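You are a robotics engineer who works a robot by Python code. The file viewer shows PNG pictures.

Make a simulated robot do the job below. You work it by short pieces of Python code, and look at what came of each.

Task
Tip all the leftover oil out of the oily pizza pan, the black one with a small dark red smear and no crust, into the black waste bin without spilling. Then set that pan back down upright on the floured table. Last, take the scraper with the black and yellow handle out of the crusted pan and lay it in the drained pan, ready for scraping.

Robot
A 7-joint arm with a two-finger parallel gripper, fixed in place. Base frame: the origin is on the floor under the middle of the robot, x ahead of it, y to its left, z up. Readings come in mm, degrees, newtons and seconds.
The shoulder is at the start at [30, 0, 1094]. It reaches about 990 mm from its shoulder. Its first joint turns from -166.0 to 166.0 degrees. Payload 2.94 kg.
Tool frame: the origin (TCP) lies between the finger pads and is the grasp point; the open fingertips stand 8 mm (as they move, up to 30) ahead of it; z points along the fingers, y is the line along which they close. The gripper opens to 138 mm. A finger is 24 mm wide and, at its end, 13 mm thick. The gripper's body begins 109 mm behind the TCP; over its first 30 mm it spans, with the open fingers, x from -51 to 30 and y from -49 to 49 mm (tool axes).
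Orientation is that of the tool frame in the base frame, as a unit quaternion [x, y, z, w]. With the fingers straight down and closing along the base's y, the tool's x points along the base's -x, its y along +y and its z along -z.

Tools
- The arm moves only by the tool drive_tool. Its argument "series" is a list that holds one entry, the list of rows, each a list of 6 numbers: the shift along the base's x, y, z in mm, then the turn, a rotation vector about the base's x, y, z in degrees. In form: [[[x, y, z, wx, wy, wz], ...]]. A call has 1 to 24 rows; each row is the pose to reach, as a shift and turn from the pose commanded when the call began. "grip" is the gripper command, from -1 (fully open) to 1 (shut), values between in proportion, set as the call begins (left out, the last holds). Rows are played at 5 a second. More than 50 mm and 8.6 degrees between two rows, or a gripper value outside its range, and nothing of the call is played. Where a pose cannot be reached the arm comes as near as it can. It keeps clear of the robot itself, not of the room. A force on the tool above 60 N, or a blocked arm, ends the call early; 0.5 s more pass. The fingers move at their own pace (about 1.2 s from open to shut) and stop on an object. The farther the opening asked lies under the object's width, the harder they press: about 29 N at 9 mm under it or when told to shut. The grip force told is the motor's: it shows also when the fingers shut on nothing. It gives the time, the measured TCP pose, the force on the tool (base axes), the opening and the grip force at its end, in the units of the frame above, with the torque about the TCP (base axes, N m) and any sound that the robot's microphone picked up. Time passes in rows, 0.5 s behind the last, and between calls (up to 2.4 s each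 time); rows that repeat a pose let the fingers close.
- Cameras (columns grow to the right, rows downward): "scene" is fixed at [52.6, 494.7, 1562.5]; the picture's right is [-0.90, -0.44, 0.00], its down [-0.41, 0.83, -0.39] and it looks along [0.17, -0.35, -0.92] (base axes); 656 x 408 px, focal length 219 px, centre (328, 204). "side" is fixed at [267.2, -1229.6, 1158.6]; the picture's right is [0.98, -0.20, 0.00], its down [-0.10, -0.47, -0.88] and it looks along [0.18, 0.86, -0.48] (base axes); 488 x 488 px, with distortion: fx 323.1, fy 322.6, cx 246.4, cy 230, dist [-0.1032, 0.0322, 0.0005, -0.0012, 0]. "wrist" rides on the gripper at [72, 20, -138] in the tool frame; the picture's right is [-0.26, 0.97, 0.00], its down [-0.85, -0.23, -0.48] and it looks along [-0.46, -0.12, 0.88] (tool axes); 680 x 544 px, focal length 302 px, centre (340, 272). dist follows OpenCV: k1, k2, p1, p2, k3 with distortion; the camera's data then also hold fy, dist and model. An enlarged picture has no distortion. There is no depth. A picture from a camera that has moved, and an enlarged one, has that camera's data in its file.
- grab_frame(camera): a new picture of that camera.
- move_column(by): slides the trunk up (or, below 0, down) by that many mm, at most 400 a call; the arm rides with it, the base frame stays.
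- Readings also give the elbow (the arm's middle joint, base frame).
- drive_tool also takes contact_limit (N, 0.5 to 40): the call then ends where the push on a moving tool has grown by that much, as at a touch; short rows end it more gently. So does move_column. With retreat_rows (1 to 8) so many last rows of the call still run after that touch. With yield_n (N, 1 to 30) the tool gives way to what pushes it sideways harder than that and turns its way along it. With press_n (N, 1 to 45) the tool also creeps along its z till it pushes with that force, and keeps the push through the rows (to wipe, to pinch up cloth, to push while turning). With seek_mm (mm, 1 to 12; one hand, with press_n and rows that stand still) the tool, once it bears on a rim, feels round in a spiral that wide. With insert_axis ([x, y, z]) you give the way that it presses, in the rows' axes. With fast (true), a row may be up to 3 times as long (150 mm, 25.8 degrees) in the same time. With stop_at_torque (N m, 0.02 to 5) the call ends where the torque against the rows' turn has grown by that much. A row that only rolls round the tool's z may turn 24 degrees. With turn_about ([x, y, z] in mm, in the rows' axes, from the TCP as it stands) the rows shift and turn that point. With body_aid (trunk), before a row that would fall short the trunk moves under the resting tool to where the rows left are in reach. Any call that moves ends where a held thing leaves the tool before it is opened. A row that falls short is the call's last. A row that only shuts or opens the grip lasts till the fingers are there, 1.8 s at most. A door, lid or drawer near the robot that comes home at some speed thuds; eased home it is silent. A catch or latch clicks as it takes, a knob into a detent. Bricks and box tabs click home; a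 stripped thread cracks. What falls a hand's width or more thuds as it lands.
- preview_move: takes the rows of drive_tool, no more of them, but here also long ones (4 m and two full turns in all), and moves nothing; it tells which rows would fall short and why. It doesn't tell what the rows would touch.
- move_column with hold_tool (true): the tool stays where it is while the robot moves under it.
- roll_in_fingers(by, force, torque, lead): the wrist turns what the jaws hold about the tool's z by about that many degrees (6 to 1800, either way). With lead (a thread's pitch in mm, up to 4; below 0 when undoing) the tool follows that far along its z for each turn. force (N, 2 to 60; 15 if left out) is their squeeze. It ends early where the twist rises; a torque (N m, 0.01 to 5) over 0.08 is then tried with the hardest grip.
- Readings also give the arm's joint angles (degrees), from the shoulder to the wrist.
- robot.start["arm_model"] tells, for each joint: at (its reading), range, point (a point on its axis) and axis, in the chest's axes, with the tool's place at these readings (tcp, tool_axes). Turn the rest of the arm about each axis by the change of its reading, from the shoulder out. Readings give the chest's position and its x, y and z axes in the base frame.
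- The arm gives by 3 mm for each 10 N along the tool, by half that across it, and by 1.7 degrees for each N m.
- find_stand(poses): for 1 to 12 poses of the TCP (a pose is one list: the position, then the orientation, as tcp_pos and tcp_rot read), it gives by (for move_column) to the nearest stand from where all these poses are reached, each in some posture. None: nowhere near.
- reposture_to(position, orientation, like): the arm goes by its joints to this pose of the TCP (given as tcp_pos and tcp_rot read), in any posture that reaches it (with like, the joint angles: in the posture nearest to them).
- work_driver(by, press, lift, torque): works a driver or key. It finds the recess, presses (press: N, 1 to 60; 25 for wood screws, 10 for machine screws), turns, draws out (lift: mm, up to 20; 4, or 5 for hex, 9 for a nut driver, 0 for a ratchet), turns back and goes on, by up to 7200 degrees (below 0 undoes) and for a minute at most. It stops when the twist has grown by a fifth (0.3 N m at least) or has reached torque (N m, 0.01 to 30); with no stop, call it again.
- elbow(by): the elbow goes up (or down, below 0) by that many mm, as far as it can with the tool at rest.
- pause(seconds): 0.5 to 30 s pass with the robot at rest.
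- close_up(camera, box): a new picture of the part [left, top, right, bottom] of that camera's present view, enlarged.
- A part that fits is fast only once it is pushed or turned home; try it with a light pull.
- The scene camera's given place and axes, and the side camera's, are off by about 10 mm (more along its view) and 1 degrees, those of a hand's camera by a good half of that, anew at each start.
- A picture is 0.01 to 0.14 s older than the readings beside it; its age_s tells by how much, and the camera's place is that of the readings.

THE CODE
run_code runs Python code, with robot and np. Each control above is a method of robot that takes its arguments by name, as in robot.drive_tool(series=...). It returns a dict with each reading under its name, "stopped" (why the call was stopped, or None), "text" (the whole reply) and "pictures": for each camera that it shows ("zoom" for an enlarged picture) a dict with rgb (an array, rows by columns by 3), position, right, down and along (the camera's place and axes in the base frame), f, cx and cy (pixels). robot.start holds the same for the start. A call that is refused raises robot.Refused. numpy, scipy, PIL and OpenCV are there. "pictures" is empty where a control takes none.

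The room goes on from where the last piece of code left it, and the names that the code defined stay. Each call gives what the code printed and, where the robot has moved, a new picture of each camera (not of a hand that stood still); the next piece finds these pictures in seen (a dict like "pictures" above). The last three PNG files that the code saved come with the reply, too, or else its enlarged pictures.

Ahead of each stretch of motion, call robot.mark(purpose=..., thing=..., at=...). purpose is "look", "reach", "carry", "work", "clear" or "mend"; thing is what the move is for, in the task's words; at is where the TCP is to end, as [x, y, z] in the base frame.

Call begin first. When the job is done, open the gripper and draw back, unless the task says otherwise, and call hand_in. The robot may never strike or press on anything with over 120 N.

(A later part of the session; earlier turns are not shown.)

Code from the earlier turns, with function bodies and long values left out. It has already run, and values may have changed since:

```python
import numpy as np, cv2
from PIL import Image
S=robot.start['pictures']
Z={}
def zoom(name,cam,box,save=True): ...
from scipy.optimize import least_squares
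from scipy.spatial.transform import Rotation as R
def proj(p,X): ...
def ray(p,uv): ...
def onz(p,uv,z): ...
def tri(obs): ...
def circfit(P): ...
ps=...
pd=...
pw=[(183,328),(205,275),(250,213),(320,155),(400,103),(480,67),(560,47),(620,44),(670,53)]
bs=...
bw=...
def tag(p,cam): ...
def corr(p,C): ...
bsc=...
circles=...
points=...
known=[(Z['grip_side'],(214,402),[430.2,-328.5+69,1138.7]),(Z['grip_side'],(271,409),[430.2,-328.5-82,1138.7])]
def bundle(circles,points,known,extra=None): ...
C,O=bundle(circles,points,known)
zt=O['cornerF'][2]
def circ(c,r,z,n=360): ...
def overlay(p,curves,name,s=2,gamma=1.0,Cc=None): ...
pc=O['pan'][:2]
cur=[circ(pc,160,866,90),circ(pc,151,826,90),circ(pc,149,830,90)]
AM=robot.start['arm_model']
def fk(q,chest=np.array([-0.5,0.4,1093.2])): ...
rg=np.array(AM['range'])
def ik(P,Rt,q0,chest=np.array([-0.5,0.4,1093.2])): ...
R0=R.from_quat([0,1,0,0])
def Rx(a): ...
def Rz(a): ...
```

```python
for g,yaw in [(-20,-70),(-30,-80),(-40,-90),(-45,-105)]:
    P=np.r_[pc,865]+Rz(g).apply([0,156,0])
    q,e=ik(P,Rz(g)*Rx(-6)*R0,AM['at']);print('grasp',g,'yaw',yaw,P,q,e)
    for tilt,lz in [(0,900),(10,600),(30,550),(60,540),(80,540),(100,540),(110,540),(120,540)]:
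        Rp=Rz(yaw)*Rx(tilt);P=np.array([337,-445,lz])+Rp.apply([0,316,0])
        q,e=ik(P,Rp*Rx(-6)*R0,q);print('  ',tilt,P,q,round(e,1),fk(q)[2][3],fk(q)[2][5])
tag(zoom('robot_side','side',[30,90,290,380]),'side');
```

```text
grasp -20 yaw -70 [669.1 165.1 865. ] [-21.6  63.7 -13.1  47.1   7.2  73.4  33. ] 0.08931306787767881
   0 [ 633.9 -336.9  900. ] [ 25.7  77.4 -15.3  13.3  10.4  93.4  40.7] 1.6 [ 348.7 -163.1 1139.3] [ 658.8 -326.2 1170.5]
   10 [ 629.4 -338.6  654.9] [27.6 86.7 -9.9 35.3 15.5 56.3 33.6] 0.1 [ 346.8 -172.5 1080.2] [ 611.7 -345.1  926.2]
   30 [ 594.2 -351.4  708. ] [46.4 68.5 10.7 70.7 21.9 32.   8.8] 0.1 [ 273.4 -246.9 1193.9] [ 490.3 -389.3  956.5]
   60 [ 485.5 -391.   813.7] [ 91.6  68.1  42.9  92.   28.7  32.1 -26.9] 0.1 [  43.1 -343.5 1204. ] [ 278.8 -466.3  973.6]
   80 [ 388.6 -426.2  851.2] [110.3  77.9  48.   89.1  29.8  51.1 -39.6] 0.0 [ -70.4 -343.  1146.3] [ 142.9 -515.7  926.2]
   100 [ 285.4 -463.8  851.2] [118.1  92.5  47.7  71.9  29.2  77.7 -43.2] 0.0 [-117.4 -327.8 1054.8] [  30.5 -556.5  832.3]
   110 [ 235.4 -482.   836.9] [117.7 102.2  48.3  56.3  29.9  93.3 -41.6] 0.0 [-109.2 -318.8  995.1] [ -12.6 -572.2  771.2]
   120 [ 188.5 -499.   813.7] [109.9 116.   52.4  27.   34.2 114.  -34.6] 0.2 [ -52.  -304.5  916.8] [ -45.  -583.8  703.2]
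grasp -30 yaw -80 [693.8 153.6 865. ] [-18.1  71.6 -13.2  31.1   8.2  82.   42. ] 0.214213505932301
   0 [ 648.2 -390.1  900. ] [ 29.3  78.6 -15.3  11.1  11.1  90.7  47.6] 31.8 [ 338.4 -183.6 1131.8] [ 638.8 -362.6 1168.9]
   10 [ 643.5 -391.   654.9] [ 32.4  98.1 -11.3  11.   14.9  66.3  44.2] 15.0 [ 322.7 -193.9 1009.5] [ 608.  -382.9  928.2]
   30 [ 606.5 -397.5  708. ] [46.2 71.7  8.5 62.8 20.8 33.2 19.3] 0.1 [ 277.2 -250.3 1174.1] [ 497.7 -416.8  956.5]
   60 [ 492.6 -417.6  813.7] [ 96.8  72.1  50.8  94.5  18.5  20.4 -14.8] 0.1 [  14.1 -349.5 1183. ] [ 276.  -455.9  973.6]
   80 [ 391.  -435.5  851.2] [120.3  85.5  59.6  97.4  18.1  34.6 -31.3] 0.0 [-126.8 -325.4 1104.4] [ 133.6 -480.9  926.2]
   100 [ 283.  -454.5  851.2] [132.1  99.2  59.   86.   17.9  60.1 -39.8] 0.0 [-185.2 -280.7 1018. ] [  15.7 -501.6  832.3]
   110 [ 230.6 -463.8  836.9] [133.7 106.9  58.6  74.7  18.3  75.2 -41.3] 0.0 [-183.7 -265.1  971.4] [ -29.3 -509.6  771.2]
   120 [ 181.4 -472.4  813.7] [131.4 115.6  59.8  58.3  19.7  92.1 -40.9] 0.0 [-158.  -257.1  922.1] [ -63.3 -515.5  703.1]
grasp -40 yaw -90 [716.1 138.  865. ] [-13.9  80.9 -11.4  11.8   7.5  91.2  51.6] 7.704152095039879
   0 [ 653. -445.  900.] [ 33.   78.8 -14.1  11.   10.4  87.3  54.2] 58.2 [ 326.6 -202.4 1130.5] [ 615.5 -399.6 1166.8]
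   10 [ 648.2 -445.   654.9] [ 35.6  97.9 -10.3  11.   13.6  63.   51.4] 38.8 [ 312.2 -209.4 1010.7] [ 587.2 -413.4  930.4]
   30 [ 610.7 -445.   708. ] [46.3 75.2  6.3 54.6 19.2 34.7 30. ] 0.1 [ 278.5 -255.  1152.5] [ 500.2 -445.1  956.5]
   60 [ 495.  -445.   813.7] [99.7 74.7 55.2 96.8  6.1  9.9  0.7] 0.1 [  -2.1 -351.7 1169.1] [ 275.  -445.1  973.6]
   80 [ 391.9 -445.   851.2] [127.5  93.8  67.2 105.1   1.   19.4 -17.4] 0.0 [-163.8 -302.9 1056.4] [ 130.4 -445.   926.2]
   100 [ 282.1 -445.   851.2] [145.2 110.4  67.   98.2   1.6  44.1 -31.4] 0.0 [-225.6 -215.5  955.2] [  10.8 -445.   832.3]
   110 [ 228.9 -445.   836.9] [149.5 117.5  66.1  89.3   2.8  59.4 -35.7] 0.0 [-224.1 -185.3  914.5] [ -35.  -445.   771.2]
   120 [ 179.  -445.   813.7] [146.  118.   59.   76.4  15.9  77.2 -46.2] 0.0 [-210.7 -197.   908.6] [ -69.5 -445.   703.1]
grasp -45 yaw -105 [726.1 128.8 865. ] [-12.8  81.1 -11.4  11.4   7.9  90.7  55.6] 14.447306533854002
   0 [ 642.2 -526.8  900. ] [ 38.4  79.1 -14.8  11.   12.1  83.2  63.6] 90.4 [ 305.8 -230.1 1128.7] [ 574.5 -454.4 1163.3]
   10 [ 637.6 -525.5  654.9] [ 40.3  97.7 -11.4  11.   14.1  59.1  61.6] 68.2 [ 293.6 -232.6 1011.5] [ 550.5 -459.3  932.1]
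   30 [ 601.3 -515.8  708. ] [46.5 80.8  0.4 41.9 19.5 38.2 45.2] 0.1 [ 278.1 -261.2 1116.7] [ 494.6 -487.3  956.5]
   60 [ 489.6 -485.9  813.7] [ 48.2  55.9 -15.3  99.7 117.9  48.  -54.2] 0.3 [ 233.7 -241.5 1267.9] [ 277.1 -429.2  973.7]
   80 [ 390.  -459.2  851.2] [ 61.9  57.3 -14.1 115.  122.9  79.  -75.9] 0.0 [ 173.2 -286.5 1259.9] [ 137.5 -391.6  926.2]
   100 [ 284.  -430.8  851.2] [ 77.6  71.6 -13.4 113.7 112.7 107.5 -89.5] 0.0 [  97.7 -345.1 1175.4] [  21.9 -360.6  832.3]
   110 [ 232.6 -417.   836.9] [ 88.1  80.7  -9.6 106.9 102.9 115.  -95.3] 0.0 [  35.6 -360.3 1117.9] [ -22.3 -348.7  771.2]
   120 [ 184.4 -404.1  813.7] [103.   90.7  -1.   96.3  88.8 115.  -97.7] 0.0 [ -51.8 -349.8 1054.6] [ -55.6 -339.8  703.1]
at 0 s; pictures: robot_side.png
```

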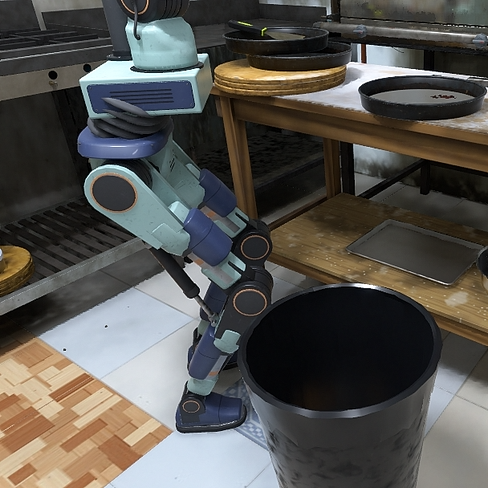

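```python
from scipy.interpolate import PchipInterpolator
cmdP=np.array(robot.start['tcp_pos']);cmdR=R.from_quat(robot.start['tcp_rot']);last=robot.start
def rows_of(poses): return [[float(v) for v in np.r_[P-cmdP,np.degrees((Rr*cmdR.inv()).as_rotvec())]] for P,Rr in poses]
def steps(poses):
    ps_=[(cmdP,cmdR)]+list(poses)
    return (max(np.linalg.norm(a[0]-b[0]) for a,b in zip(ps_,ps_[1:])),max(np.degrees((a[1]*b[1].inv()).magnitude()) for a,b in zip(ps_,ps_[1:])))
def go(poses,**kw):
    global cmdP,cmdR,last
    last=robot.drive_tool(series=[rows_of(poses)],**kw);print(last['text'])
    if last['stopped']: cmdP=np.array(last['tcp_pos']);cmdR=R.from_quat(last['tcp_rot'])
    else: cmdP,cmdR=np.array(poses[-1][0]),poses[-1][1]
    return last
def ease(n,a=0.3):
    t=np.linspace(0,1,2001);v=np.sin(np.pi/2*np.clip(np.minimum(t,1-t)/a,0,1));s=np.cumsum(v);s=(s-s[0])/(s[-1]-s[0])
    return np.interp(np.arange(1,n+1)/n,t,s)
def bez(ctrl,Rt,n,rot=(0,1),a=0.3):
    from math import comb
    ctrl=np.array([cmdP]+list(ctrl),float);m=len(ctrl)-1;u=np.linspace(0,1,1001)
    B=sum(comb(m,i)*((1-u)**(m-i)*u**i)[:,None]*ctrl[i] for i in range(m+1))
    L=np.r_[0,np.cumsum(np.linalg.norm(np.diff(B,axis=0),axis=1)+1e-9)];L/=L[-1]
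    rv=(Rt*cmdR.inv()).as_rotvec();out=[]
    for s in ease(n,a):
        k=np.clip((s-rot[0])/(rot[1]-rot[0]),0,1)
        out.append((np.array([np.interp(s,L,B[:,j]) for j in range(3)]),R.from_rotvec(rv*k)*cmdR))
    return out
gy=-15;Rg=Rz(gy)*Rx(-6)*R0
rimP=np.r_[pc,866]+Rz(gy).apply([0,157,0])
hov=rimP-Rg.apply([0,0,62])
path=bez([hov+[0,0,110],hov],Rg,20);print(steps(path),robot.preview_move(series=[rows_of(path)])['text'])
robot.mark(purpose='reach',thing='oily pizza pan',at=hov.tolist())
go(path,grip=0.4)
tag(zoom('h_side','side',[215,75,297,157]),'side');tag(zoom('h_scene','scene',[170,100,280,190]),'scene');
```

```text
(np.float64(39.33194165122786), np.float64(1.0353188930075736)) every row is in reach
t: 4.3
tcp_pos: [656.6, 175.9, 926.6]
tcp_rot: [0.131, 0.99, -0.054, -0.009]
ft_force: [-0.6, -0.1, 0.4]
wrist_torque: [0.03, 0.01, 0.02]
gripper_width: 41.3
grasp_force: 0.1
joint angles: [-18.8, 57.3, -2.2, 48.6, -3.3, 77.7, 33.3]
elbow: [334.1, 103.3, 1257.7]
joints allow a turn about the tool's z of: [150.0, -220.0]
trunk travel left (down, up): [-314.0, 140.0]
chest position: [-0.5, 0.5, 1093.2]
chest axes: [[1.0, 0.0, 0.0], [0.0, 1.0, -0.0001], [0.0, 0.0001, 1.0]]
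at 4 s; pictures: scene, wrist, side, h_side.png, h_scene.png
```

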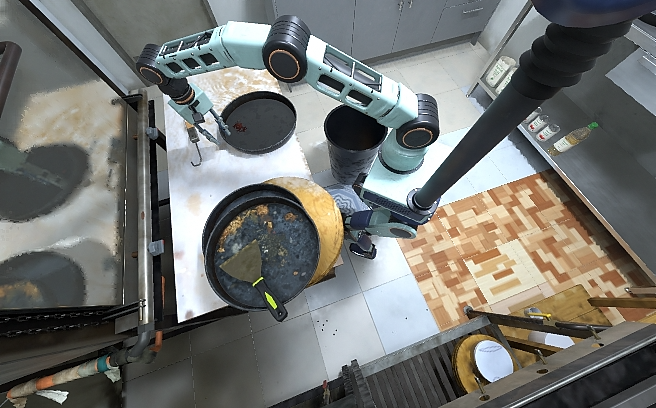

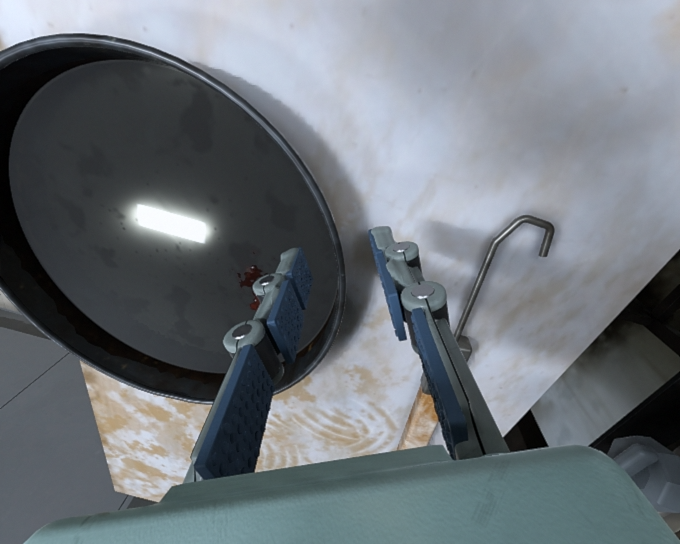

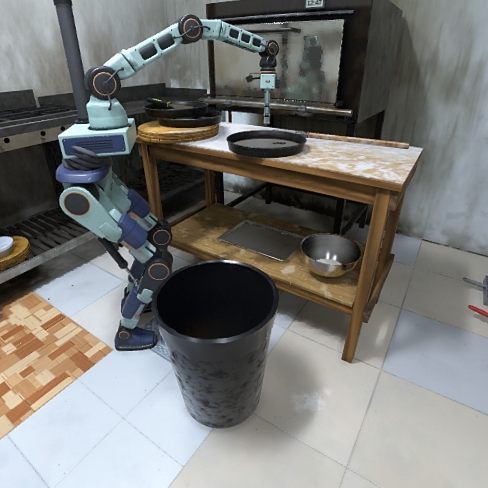

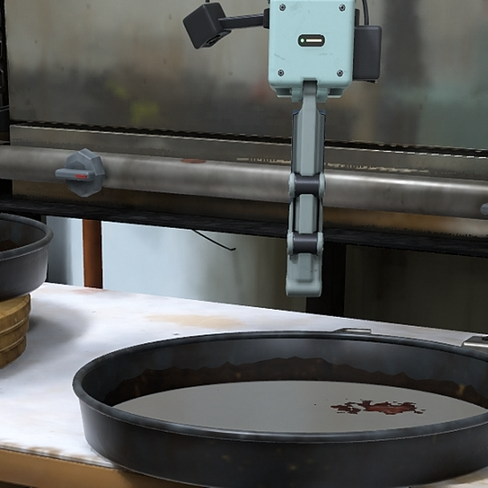

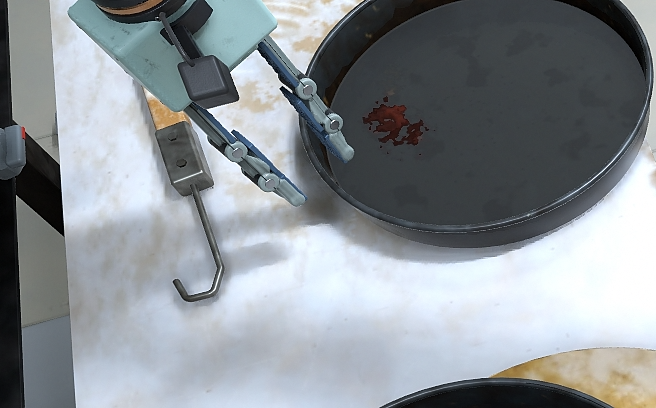

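```python
W1=tag(seen['wrist'],'wrist');T1=(np.array(last['tcp_pos']),R.from_quat(last['tcp_rot']))
def tl(T,X): return T[0]+T[1].apply(X)
def tipbox(T,w,zz): 
    return tl(T,[[x,s*w/2,zz] for s in(-1,1) for x in np.linspace(-12,12,7)])
tag(zoom('f_wrist','wrist',[230,190,450,366],False),'wrist')
overlay(W1,[circ(pc,160,866,120),circ(pc,150,831,120),tipbox(T1,41.3,28)],'a.png',gamma=0.7)
overlay(Z['f_wrist'],[tipbox(T1,41.3,20),tipbox(T1,41.3,25),tipbox(T1,41.3,30),tipbox(T1,41.3,0)],'b.png',gamma=0.7)
```

```text
at 4 s; pictures: a.png, b.png
```

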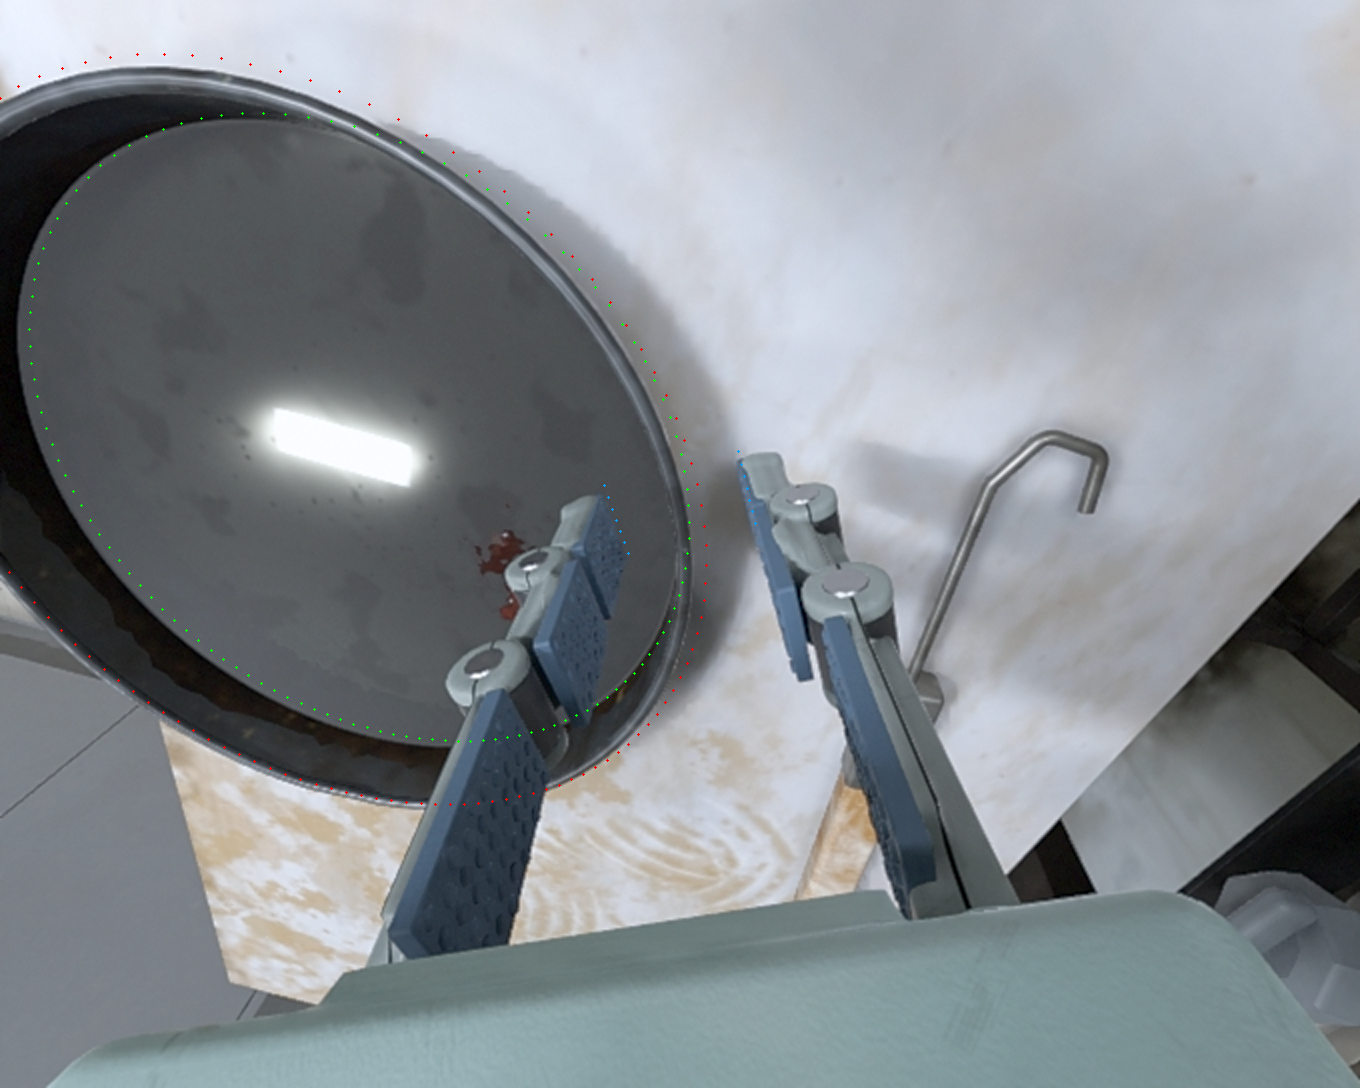

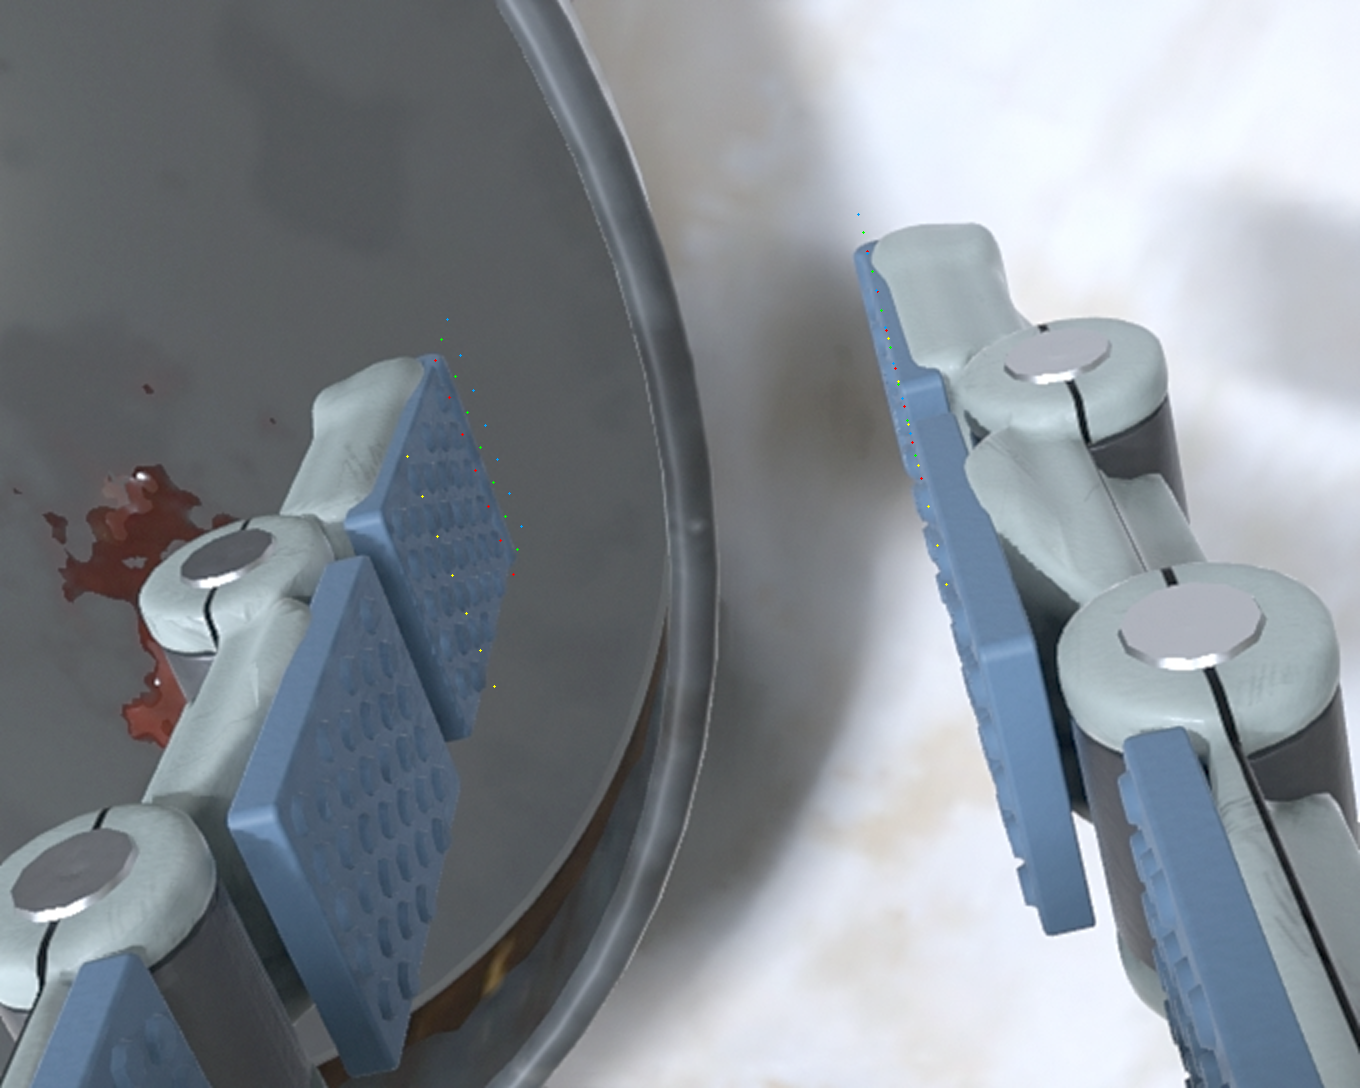

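```python
h=lambda L:[(a/2-.25,b/2-.25) for a,b in L]
T0=(np.array(robot.start['tcp_pos']),R.from_quat(robot.start['tcp_rot']))
rim_obs=[(W1,h([(0,101),(60,77),(150,66),(230,75),(320,99),(400,138),(480,195),(560,270),(620,350),(665,435),(688,520),(690,600),(672,685),(630,740),(570,780),(400,806),(320,797),(240,769),(170,726),(90,666),(20,592)])),
 (Z['pan2_scene'],h([(233,420),(245,345),(290,265),(360,192),(450,128),(560,81),(700,62),(820,72),(920,108),(1000,160),(1060,240),(1084,340),(250,520),(285,585)])),
 (Z['pan2_side'],h([(53,436),(100,388),(200,358),(300,343),(450,335),(620,342),(760,362),(860,393),(908,440)])),
 (Z['pan_wrist'],h([(1000,117),(1100,95),(1220,86),(1340,99)]))]
floor_obs=[(W1,h([(17,330),(28,245),(70,178),(140,135),(230,118),(30,420),(75,530),(150,625),(250,700),(350,737),(430,746),(640,668)])),
 (Z['pan2_scene'],h([(298,480),(318,390),(380,300),(470,226),(580,174),(720,149),(860,166),(970,218),(1045,300)])),
 (Z['pan2_side'],h([(150,466),(250,441),(360,429),(470,426),(600,431),(720,447),(800,470)])),
 (Z['pan_wrist'],h([(1150,131),(1250,160),(1340,220),(1340,740),(1250,853),(1130,967)]))]
fw=Z['f_wrist']
# finger features: (pic,uv,T,fn(params))
def F(sx,sy,zk): return lambda g:[sx*g['hw'],sy*g['gap']/2,g[zk]]
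fobs=[(fw,h([uv])[0],T1,fn) for uv,fn in [((440,355),F(1,-1,'zt')),((515,556),F(-1,-1,'zt')),((381,516),F(1,-1,'zb')),((471,737),F(-1,-1,'zb')),((854,247),F(1,1,'zt')),((906,376),F(1,1,'zb')),((272,815),F(1,-1,'zm')),((399,1070),F(-1,-1,'zm')),((980,650),F(1,1,'zm')),((1046,934),F(-1,1,'zm'))]]
def Pn(sy,k): return lambda g:[g['px'],sy*g['py'+k],g['pz'+k]]
fobs+=[(fw,h([uv])[0],T1,fn) for uv,fn in [((226,558),Pn(-1,'1')),((74,875),Pn(-1,'2')),((1057,355),Pn(1,'1')),((1192,625),Pn(1,'2'))]]
fobs+=[(Z['h_scene'],uv,T1,fn) for uv,fn in [((334,123),Pn(-1,'1')),((306,88),Pn(-1,'2')),((268,184),Pn(1,'1')),((236,152),Pn(1,'2'))]]
fobs+=[(Z['h_side'],(303,296),T1,lambda g:[0,-27,g['zt']]),(Z['h_side'],(305.5,243),T1,lambda g:[0,-g['py1'],g['pz1']]),(Z['h_side'],(307,185),T1,lambda g:[0,-g['py2'],g['pz2']]),
 (Z['pan_wrist'],(93.5,328.5),T0,lambda g:[g['hw'],48.2+g['gap']/2,g['zt']-g['d']]),(Z['pan_wrist'],(102,442),T0,lambda g:[-g['hw'],48.2+g['gap']/2,g['zt']-g['d']]),
 (S['wrist'],(216,283.5),T0,lambda g:[g['hw'],-48.2-g['gap']/2,g['zt']-g['d']]),(S['wrist'],(233,316),T0,lambda g:[-g['hw'],-48.2-g['gap']/2,g['zt']-g['d']]),
 (Z['grip_side'],(214,402),T0,lambda g:[0,69,g['zt']-g['d']]),(Z['grip_side'],(274,309),T0,lambda g:[0,-48.2-g['py1'],g['pz1']-g['d']]),(Z['grip_side'],(274,197),T0,lambda g:[0,-48.2-g['py2'],g['pz2']-g['d']])]
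points['hooktip']=[(W1,(543,255.5)),(Z['h_scene'],(176,281)),(Z['pan_scene'],(48,375))]
points['smear'].append((W1,(250,277)))
g0=dict(hw=11,gap=42,zt=22,zb=-8,zm=-45,px=14,py1=31,pz1=-10,py2=31,pz2=-50,d=14,cx=616,cy=15,rz=864,rr=157,rho=2.7,fz=831,fr=150,bx=337,by=-445,bz=496,br=197)
cams=['scene','side','wrist'];th=np.linspace(0,2*np.pi,361)
def circ_res(q,pts,X,rho):
    out=[];V=X-q['position'];Dn=np.linalg.norm(V,axis=1);U=V/Dn[:,None];cen=X[:-1].mean(0)-q['position']
    for uv in pts:
        d=ray(q,uv);j=np.argmax((U[:-1]+U[1:])@d/np.linalg.norm(U[:-1]+U[1:],axis=1));n=np.cross(U[j],U[j+1]);n/=np.linalg.norm(n)
        if n@cen>0:n=-n
        out.append((n@d-rho/Dn[j])*q['f'])
    return out
def unpack(x):
    Cc={c:x[6*i:6*i+6] for i,c in enumerate(cams)};g=dict(zip(g0,x[18:18+len(g0)]));i=18+len(g0)
    for k in points: g[k]=x[i:i+3];i+=3
    return Cc,g
def res(x):
    Cc,g=unpack(x);r=[]
    for c in cams: r+=list(Cc[c]/(np.array([6,6,10,.6,.6,.6])*(0.55 if c=='wrist' else 1)))
    for p,pts in rim_obs: r+=circ_res(corr(p,Cc),pts,circ([g['cx'],g['cy']],g['rr'],g['rz']),g['rho'])
    for p,pts in floor_obs: r+=circ_res(corr(p,Cc),pts,circ([g['cx'],g['cy']],g['fr'],g['fz']),0)
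    for p,pts in circles['bin'][1]: r+=[v/2 for v in circ_res(corr(p,Cc),pts,circ([g['bx'],g['by']],g['br'],g['bz']),0)]
    for k in points:
        for p,uv in points[k]: r+=list((proj(corr(p,Cc),g[k])[0]-uv)/2)
    for p,uv,T,fn in fobs: r+=list((proj(corr(p,Cc),tl(T,fn(g)))[0]-uv)/1.5)
    r+=[(g['cornerF'][2]-g['cornerB'][2])/.5,(g['fz']-3-g['cornerF'][2])/1.5,(g['zt']-g['d']-8)/1,(g['gap']-42)/1]
    return np.array(r)
x0=np.r_[np.zeros(18),list(g0.values()),np.concatenate([tri(points[k])[0] for k in points])]
s=least_squares(res,x0,loss='soft_l1',max_nfev=40)
C,G=unpack(s.x);_,Gs=unpack(np.sqrt(np.diag(np.linalg.inv(s.jac.T@s.jac))))
print(np.sqrt(np.mean(s.fun**2)))
for k in C: print(k,np.round(C[k],2).tolist())
for k in G: print(k,np.round(G[k],1),np.round(Gs[k],1))
```

```text
1.3245541147708482
scene [1.13, -2.23, 12.32, 0.3, -0.69, 0.41]
side [0.28, -0.23, 2.44, 0.03, 0.26, 0.48]
wrist [2.45, -1.69, -6.7, 0.47, -0.46, 0.2]
hw 11.7 0.2
gap 44.8 0.4
zt 26.2 1.3
zb -6.5 1.2
zm -46.9 1.2
px 13.4 0.4
py1 34.1 0.3
pz1 -11.8 1.3
py2 34.9 0.3
pz2 -51.5 1.3
d 18.2 0.8
cx 611.9 0.5
cy 16.8 0.6
rz 871.3 1.4
rr 156.4 1.6
rho 2.1 1.5
fz 838.4 1.4
fr 149.9 0.7
bx 335.0 1.8
by -443.0 2.1
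bz 504.7 2.5
br 195.0 0.9
smear [687.9  61.3 837. ] [2.  1.8 2.2]
cornerF [ 900.7 -462.4  833.3] [3.  3.2 2.4]
cornerB [1268.4  -95.1  833.3] [3.7 3.6 2.4]
hookend [1194.3  -93.3  852.6] [3.5 3.4 2.9]
hookjoin [853.9 163.3 854.3] [2.7 3.  2.7]
blade2 [365.4 552.9 935.6] [1.9 2.  2.4]
ytip [208.2 549.1 972.2] [2.  2.1 2.4]
yend [161.8 566.8 983.1] [2.2 2.1 2.5]
hooktip [748.  291.8 844.9] [3.1 1.1 3.8]
at 4 s; pictures: none, as the robot has not moved
```

```python
pc=np.array([G['cx'],G['cy']])
Rg=Rz(gy)*Rx(-10)*R0
gP=np.r_[pc,870.5]+Rz(gy).apply([0,156.3,0])
path=bez([gP-Rg.apply([0,0,25]),gP],Rg,8,rot=(0,.6));print(steps(path))
robot.mark(purpose='reach',thing='oily pizza pan',at=gP.tolist())
r=go(path)
if not r['stopped'] and np.linalg.norm(r['ft_force'])<4:
    go([(cmdP,cmdR)]*3,grip=1)
tag(zoom('f_wrist2','wrist',[230,190,450,366]),'wrist');tag(zoom('h_side2','side',[222,85,312,175]),'side');
```

```text
(np.float64(9.29043358425906), np.float64(1.0656822896209466))
t: 6.2
tcp_pos: [650.6, 168.6, 869.7]
tcp_rot: [0.131, 0.988, -0.087, -0.013]
ft_force: [0.3, 0.2, -0.1]
wrist_torque: [-0.02, 0.01, -0.01]
gripper_width: 41.3
grasp_force: 0.0
joint angles: [-20.3, 61.4, -3.8, 50.6, -5.2, 73.9, 35.1]
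elbow: [344.0, 111.9, 1236.3]
joints allow a turn about the tool's z of: [150.0, -220.0]
trunk travel left (down, up): [-314.0, 140.0]
chest position: [-0.4, 0.4, 1093.2]
chest axes: [[1.0, 0.0, -0.0001], [0.0, 1.0, 0.0], [0.0001, 0.0, 1.0]]
t: 7.7
tcp_pos: [650.5, 168.2, 869.8]
tcp_rot: [0.131, 0.988, -0.081, -0.012]
ft_force: [-0.7, -1.6, -0.1]
mean force: [-0.31, -0.94, 0.12]
wrist_torque: [0.41, -0.13, 0.0]
gripper_width: 4.7
grasp_force: 27.8
joint angles: [-19.9, 60.9, -3.5, 51.5, -4.9, 73.0, 34.8]
elbow: [344.5, 108.9, 1238.5]
joints allow a turn about the tool's z of: [150.0, -220.0]
trunk travel left (down, up): [-314.0, 140.0]
chest position: [-0.6, 0.2, 1093.2]
chest axes: [[1.0, 0.0, 0.0001], [0.0, 1.0, 0.0002], [-0.0001, -0.0002, 1.0]]
at 8 s; pictures: scene, wrist, side, f_wrist2.png, h_side2.png
```

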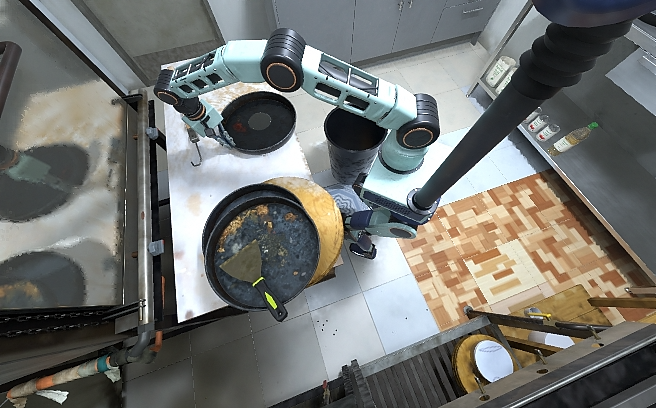

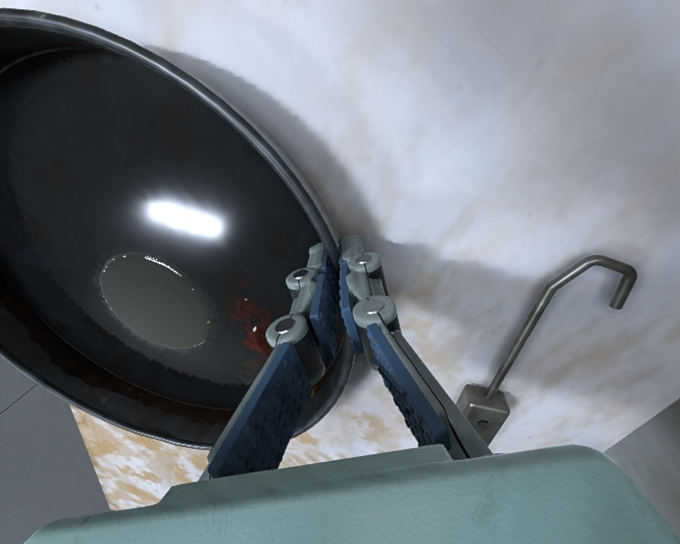

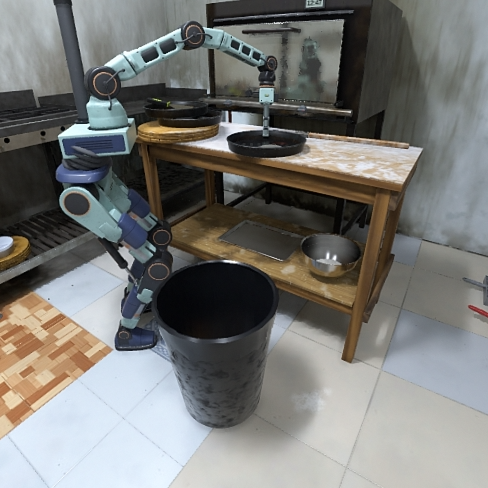

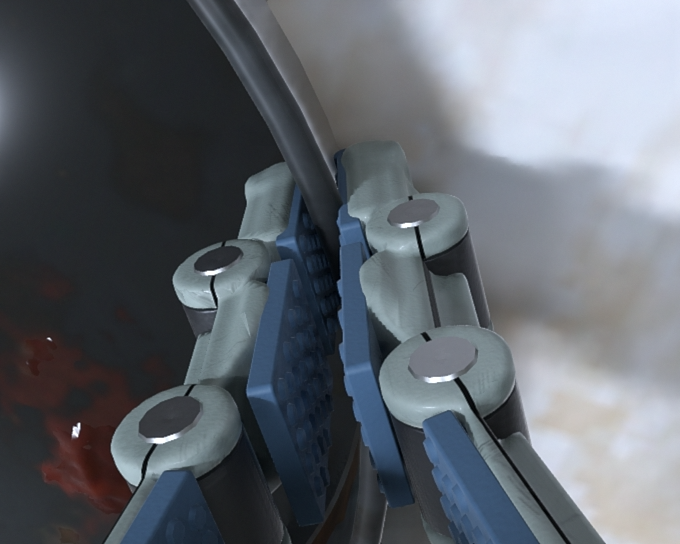

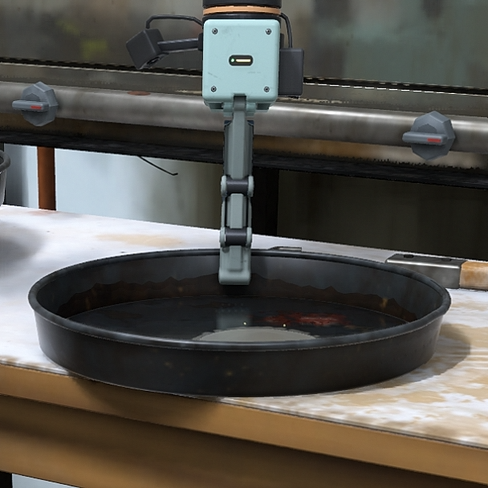

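```python
W2=tag(seen['wrist'],'wrist');T2=(np.array(last['tcp_pos']),R.from_quat(last['tcp_rot']))
robot.mark(purpose='carry',thing='oily pizza pan',at=(gP+[0,0,40]).tolist())
path=bez([gP+[0,0,40]],Rz(gy)*Rx(-12)*R0,8)
go(path)
tag(zoom('f_wrist3','wrist',[230,190,450,366]),'wrist');tag(zoom('h_side3','side',[222,85,312,175]),'side');
```

```text
t: 11.1
tcp_pos: [651.6, 166.5, 909.4]
tcp_rot: [0.131, 0.986, -0.105, -0.011]
ft_force: [-0.9, -0.3, -6.1]
wrist_torque: [0.72, -0.21, 0.0]
gripper_width: 9.2
grasp_force: 29.3
joint angles: [-21.2, 59.8, -4.7, 47.5, -6.2, 79.4, 35.3]
elbow: [336.4, 120.1, 1245.9]
joints allow a turn about the tool's z of: [150.0, -220.0]
trunk travel left (down, up): [-314.0, 140.0]
chest position: [-0.0, 0.4, 1093.2]
chest axes: [[1.0, 0.0, -0.0006], [0.0, 1.0, -0.0001], [0.0006, 0.0001, 1.0]]
at 11 s; pictures: scene, wrist, side, f_wrist3.png, h_side3.png
```

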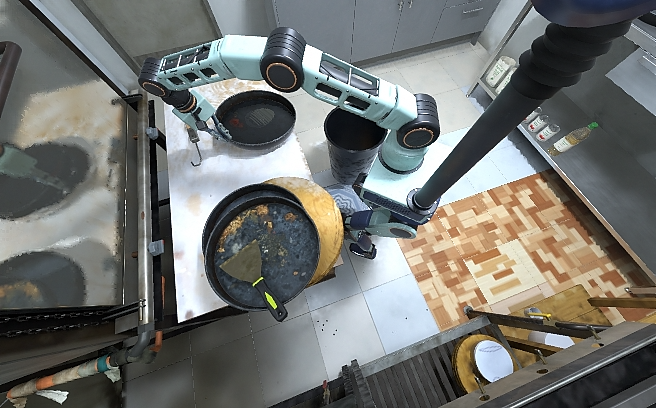

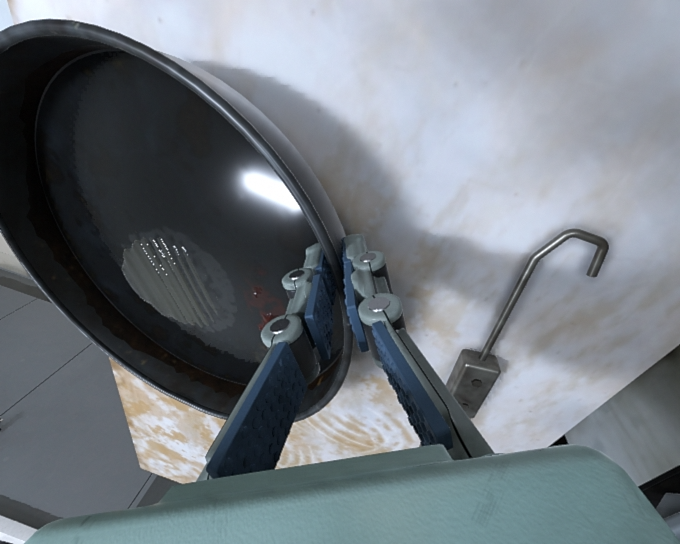

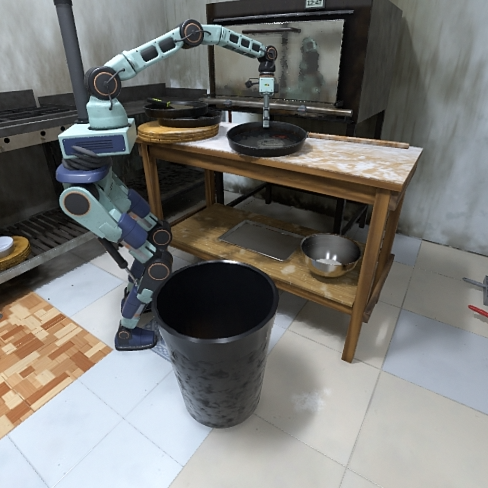

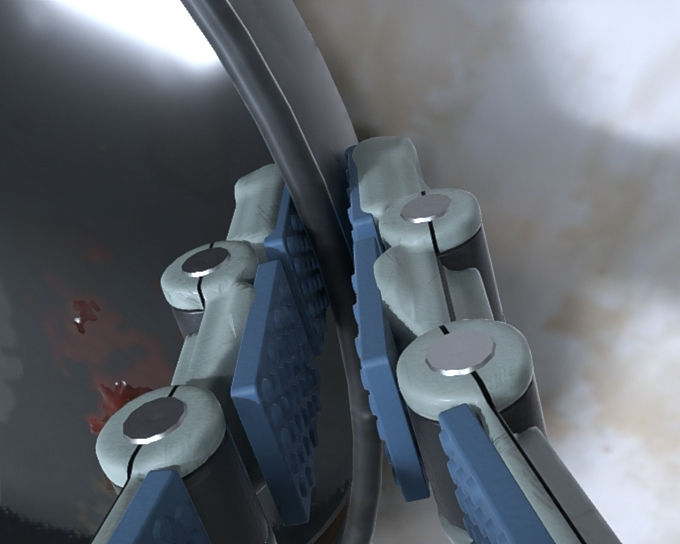

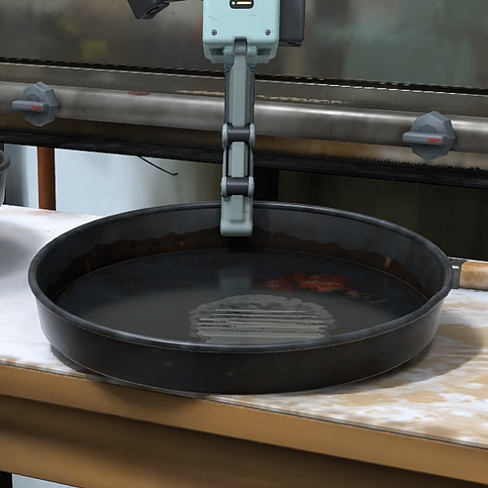

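```python
W3=tag(seen['wrist'],'wrist');T3=(np.array(last['tcp_pos']),R.from_quat(last['tcp_rot']))
rr_=robot.grab_frame(camera='wrist');print(rr_['text'],list(rr_))
tag(zoom('edge_scene','scene',[215,60,345,200]),'scene')
for z in (831,834):
    print(z,[ (lambda X:(X[:2],round(X[0]+X[1],1)))(onz(corr(p,C),uv,z)) for p,uv in [(W1,(80,360)),(W1,(115,490)),(W2,(70,405)),(W2,(105,510)),(W3,(110,357)),(W3,(140,468)),(Z['pan_wrist'],(345,112)),(Z['pan_wrist'],(440,0)),(S['wrist'],(339,401)),(Z['pan_scene'],(478,262)),(Z['pan_scene'],(531,405))]])
overlay(Z['h_side2'],[circ(pc,156.4,871.3,90),circ(pc,150,838.4,90),tl(T2,[[x,-12,26] for x in range(-12,13,4)]),tl(T2,[[x,-12,20] for x in range(-12,13,4)])],'a.png',gamma=.6)
```

```text
taken ['stopped', 'text', 'taken', 'pictures']
831 [(array([ 656. , -215.2]), np.float64(440.8)), (array([ 901. , -460.4]), np.float64(440.6)), (array([ 685.9, -242.6]), np.float64(443.3)), (array([ 906.2, -478.8]), np.float64(427.4)), (array([ 668.8, -227.2]), np.float64(441.6)), (array([ 902.4, -465.8]), np.float64(436.6)), (array([468.5, -26.4]), np.float64(442.1)), (array([428.3,  14.9]), np.float64(443.2)), (array([ 899. , -461.2]), np.float64(437.8)), (array([452.2,  -9.8]), np.float64(442.4)), (array([324.2, 117.1]), np.float64(441.3))]
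834 [(array([ 655.2, -209.5]), np.float64(445.7)), (array([ 897.1, -451.6]), np.float64(445.5)), (array([ 684.3, -234.6]), np.float64(449.7)), (array([ 900.9, -466.8]), np.float64(434.1)), (array([ 667.7, -220.7]), np.float64(447.0)), (array([ 898.1, -455.9]), np.float64(442.1)), (array([467.8, -28.2]), np.float64(439.5)), (array([427.8,  12.8]), np.float64(440.6)), (array([ 895.4, -460.2]), np.float64(435.2)), (array([450.5,  -7.7]), np.float64(442.8)), (array([323.1, 118.6]), np.float64(441.7))]
at 11 s; pictures: edge_scene.png, a.png
```

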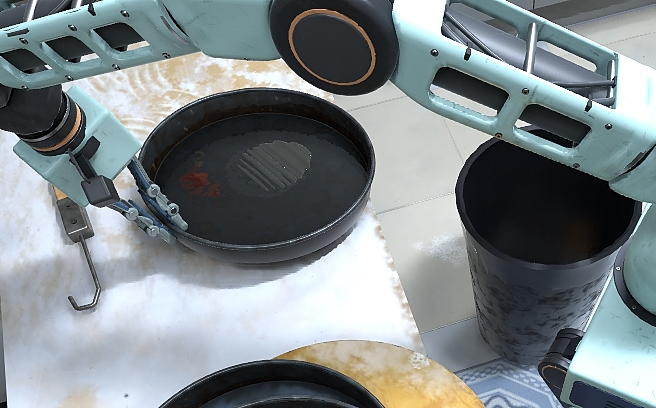

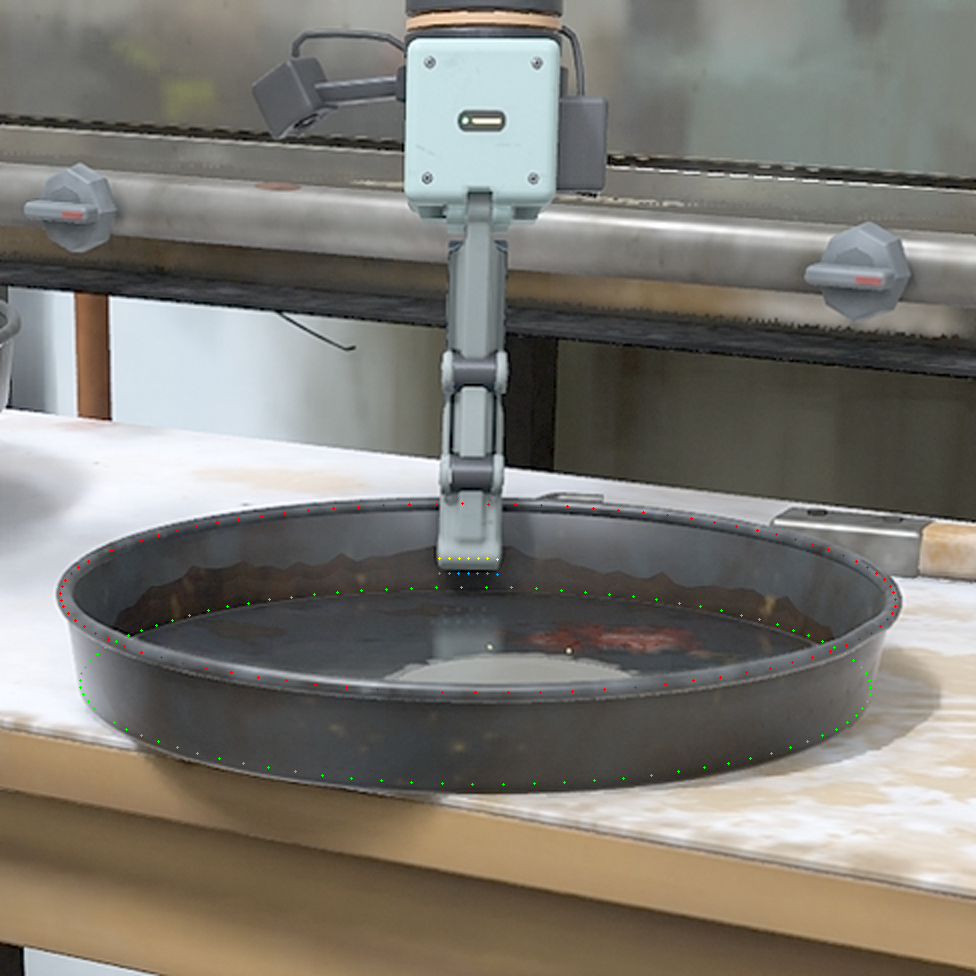

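```python
def Rs(az,pitch=0):   # tool z toward azimuth az, pitched down, tool y = pan's up
    a=np.radians(az);p=np.radians(pitch);d=np.array([np.cos(a),np.sin(a),0]);u=np.array([0,0,1.])
    z=d*np.cos(p)-u*np.sin(p);y=d*np.sin(p)+u*np.cos(p);return R.from_matrix(np.c_[np.cross(y,z),y,z])
e45=np.array([1,1,0])/2**.5
sP=np.r_[pc-10,853]-151*e45
q=np.array(last['joint angles'])
test=bez([cmdP+[0,0,120],sP-130*e45+[0,0,200],sP-75*e45],Rs(45),22,rot=(0.05,0.95))+[(sP,Rs(45)),(sP+[0,0,50],Rs(45))]
for P,Rr in test[1::2]:
    q,e=ik(P,Rr,q);print(P,q,round(e,1),fk(q)[2][3],fk(q)[2][5])
print(robot.preview_move(series=[rows_of(test)])['text'])
binc=np.array([G['bx'],G['by'],0])
for az,pt,off,lz in [(25,0,200,920),(5,0,100,900),(-5,20,70,780),(-15,40,30,650),(-25,60,0,560),(-30,80,0,540),(-30,100,0,540),(-30,112,0,540)]:
    Rr=Rs(az,pt);P=binc+[0,0,lz]+Rs(az).apply([0,0,off])-Rr.apply([0,20,308])
    q,e=ik(P,Rr,q);print(az,pt,P,q,round(e,1),fk(q)[2][3],fk(q)[2][5])
```

```text
[651.2 166.1 924.4] [-20.9  59.2  -4.6  46.   -6.1  81.6  34.6] 0.0 [ 335.6  114.3 1248.3] [ 665.8  220.7 1190.5]
[638.5 147.8 955.8] [-18.   48.7  -3.5  59.9  -3.5  73.5  33.1] 0.0 [ 309.    88.8 1304.9] [ 640.   177.7 1226.1]
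[611.2 108.  982.2] [-9.7 34.2 -1.  81.3  4.4 58.3 26.1] 0.0 [ 256.9   38.7 1371.7] [ 583.9   88.4 1252.1]
[578.4  60.1 997. ] [ 3.5 23.4  2.9 98.7 19.6 46.7  9.3] 0.0 [ 203.7   -8.6 1409.9] [ 518.3  -10.3 1252.8]
[ 544.7   10.7 1002.1] [ 18.9  17.9   5.8 111.5  42.3  43.9 -17.3] 0.1 [ 166.   -42.8 1425.2] [ 452.  -104.8 1230.2]
[511.3 -39.  998.2] [ 32.8  18.5   5.3 119.5  61.5  51.4 -43.2] 0.0 [ 154.6  -76.4 1423.6] [ 387.7 -191.3 1186.6]
[479.2 -87.4 983.4] [ 45.1  25.9   3.9 122.5  70.5  63.6 -61.1] 0.0 [ 163.7 -130.8 1402.2] [ 328.4 -266.  1122.4]
[ 451.7 -130.3  952.5] [ 55.4  39.2   3.5 120.3  72.7  75.2 -72.9] 0.0 [ 175.3 -207.4 1350.7] [ 278.9 -323.4 1035.2]
[ 438.4 -153.7  905.2] [ 61.8  55.4   4.7 114.1  73.1  83.5 -80.2] 0.0 [ 181.3 -276.3 1269.7] [ 251.1 -349.   932.7]
[ 439.8 -155.1  866.6] [ 63.3  65.7   5.9 108.8  73.7  86.4 -83.2] 0.0 [ 186.4 -303.6 1210.2] [ 247.5 -347.4  866.6]
[ 442.1 -153.   853. ] [ 63.   67.9   5.9 107.5  73.8  86.  -83.9] 0.0 [ 190.  -306.4 1197.4] [ 249.8 -345.3  853. ]
[ 495.1 -100.   903. ] [ 57.7  60.4  11.8 114.2  82.   80.6 -82.7] 0.0 [ 211.2 -274.5 1242.1] [ 302.8 -292.3  903. ]
every row is in reach
25 0 [ 237.1 -488.7  900. ] [ 91.   75.7  -4.8  65.1  70.8 110.1 -55.4] 0.1 [  20.2 -356.7 1148.9] [  -9.4 -603.5  900. ]
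5 0 [ 127.8 -461.1  880. ] [101.8  69.8 -10.5  88.2  74.1 106.3 -71.7] 0.0 [ -48.  -340.3 1186.2] [-143.2 -484.9  880. ]
-5 20 [ 109.6 -423.3  866.5] [ 96.7  54.8 -19.9 111.2  76.7  89.3 -78.4] 0.0 [ -18.3 -308.8 1274.4] [-145.1 -401.1  959.6]
-15 40 [ 123.6 -386.4  832.7] [ 85.   43.4 -24.9 130.4  87.3  66.9 -79.8] 0.0 [  38.8 -269.7 1333.4] [ -77.7 -332.5 1007.5]
-25 60 [ 179.7 -370.6  816.7] [ 65.2  32.  -21.5 138.2  99.7  36.5 -62.9] 0.0 [ 109.5 -202.2 1381.8] [  56.4 -313.1 1052.3]
-30 80 [ 271.6 -406.4  839.8] [ 22.4  42.7 -49.9 116.3  62.4  42.    7.4] 0.1 [ 260.3 -122.9 1342.8] [ 230.5 -382.8 1107.6]
-30 100 [ 364.2 -459.9  846.8] [ 23.4  65.5 -55.5  72.6  45.7  74.8  41.4] 0.1 [ 326.3 -158.8 1224.7] [ 405.  -483.4 1114.7]
-30 112 [ 418.8 -491.4  833.1] [ 43.9  87.1 -54.3  11.8  45.5 105.2  65.5] 7.3 [ 270.  -269.6 1091.4] [ 500.8 -535.  1086.9]
at 11 s; pictures: scene, wrist, side
```

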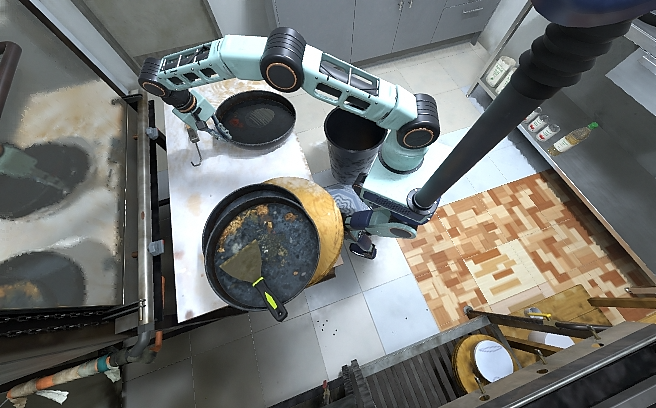

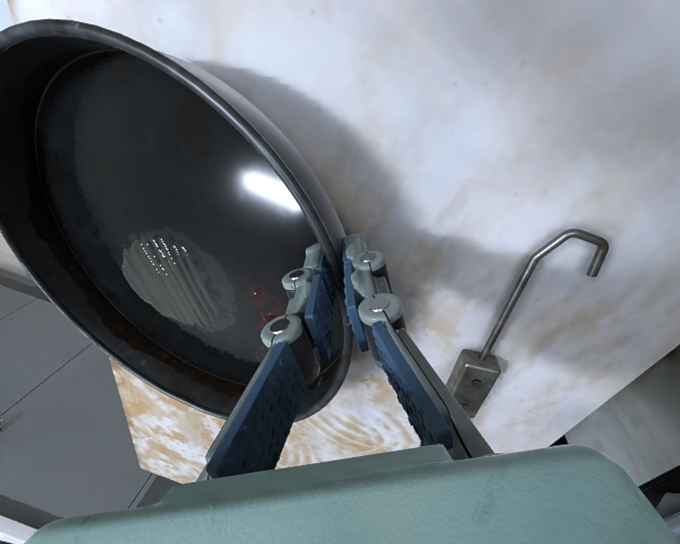

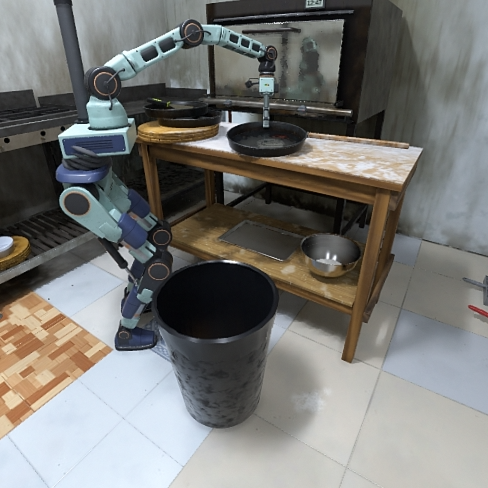

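```python
dP=gP+[-10,-10,0.5]
robot.mark(purpose='mend',thing='oily pizza pan',at=dP.tolist())
r=go(bez([dP+[0,0,20],dP],Rz(gy)*Rx(-8)*R0,8))
```

```text
t: 13.0
tcp_pos: [640.8, 156.3, 870.7]
tcp_rot: [0.13, 0.988, -0.079, -0.013]
ft_force: [0.1, -0.6, -2.4]
wrist_torque: [0.29, 0.16, 0.05]
gripper_width: 4.6
grasp_force: 27.4
joint angles: [-19.4, 57.7, -3.6, 57.5, -4.9, 70.0, 34.1]
elbow: [334.4, 103.6, 1257.0]
joints allow a turn about the tool's z of: [160.0, -230.0]
trunk travel left (down, up): [-314.0, 140.0]
chest position: [-0.4, 0.5, 1093.2]
chest axes: [[1.0, 0.0, -0.0002], [0.0, 1.0, -0.0001], [0.0002, 0.0001, 1.0]]
at 13 s; pictures: scene, wrist, side
```

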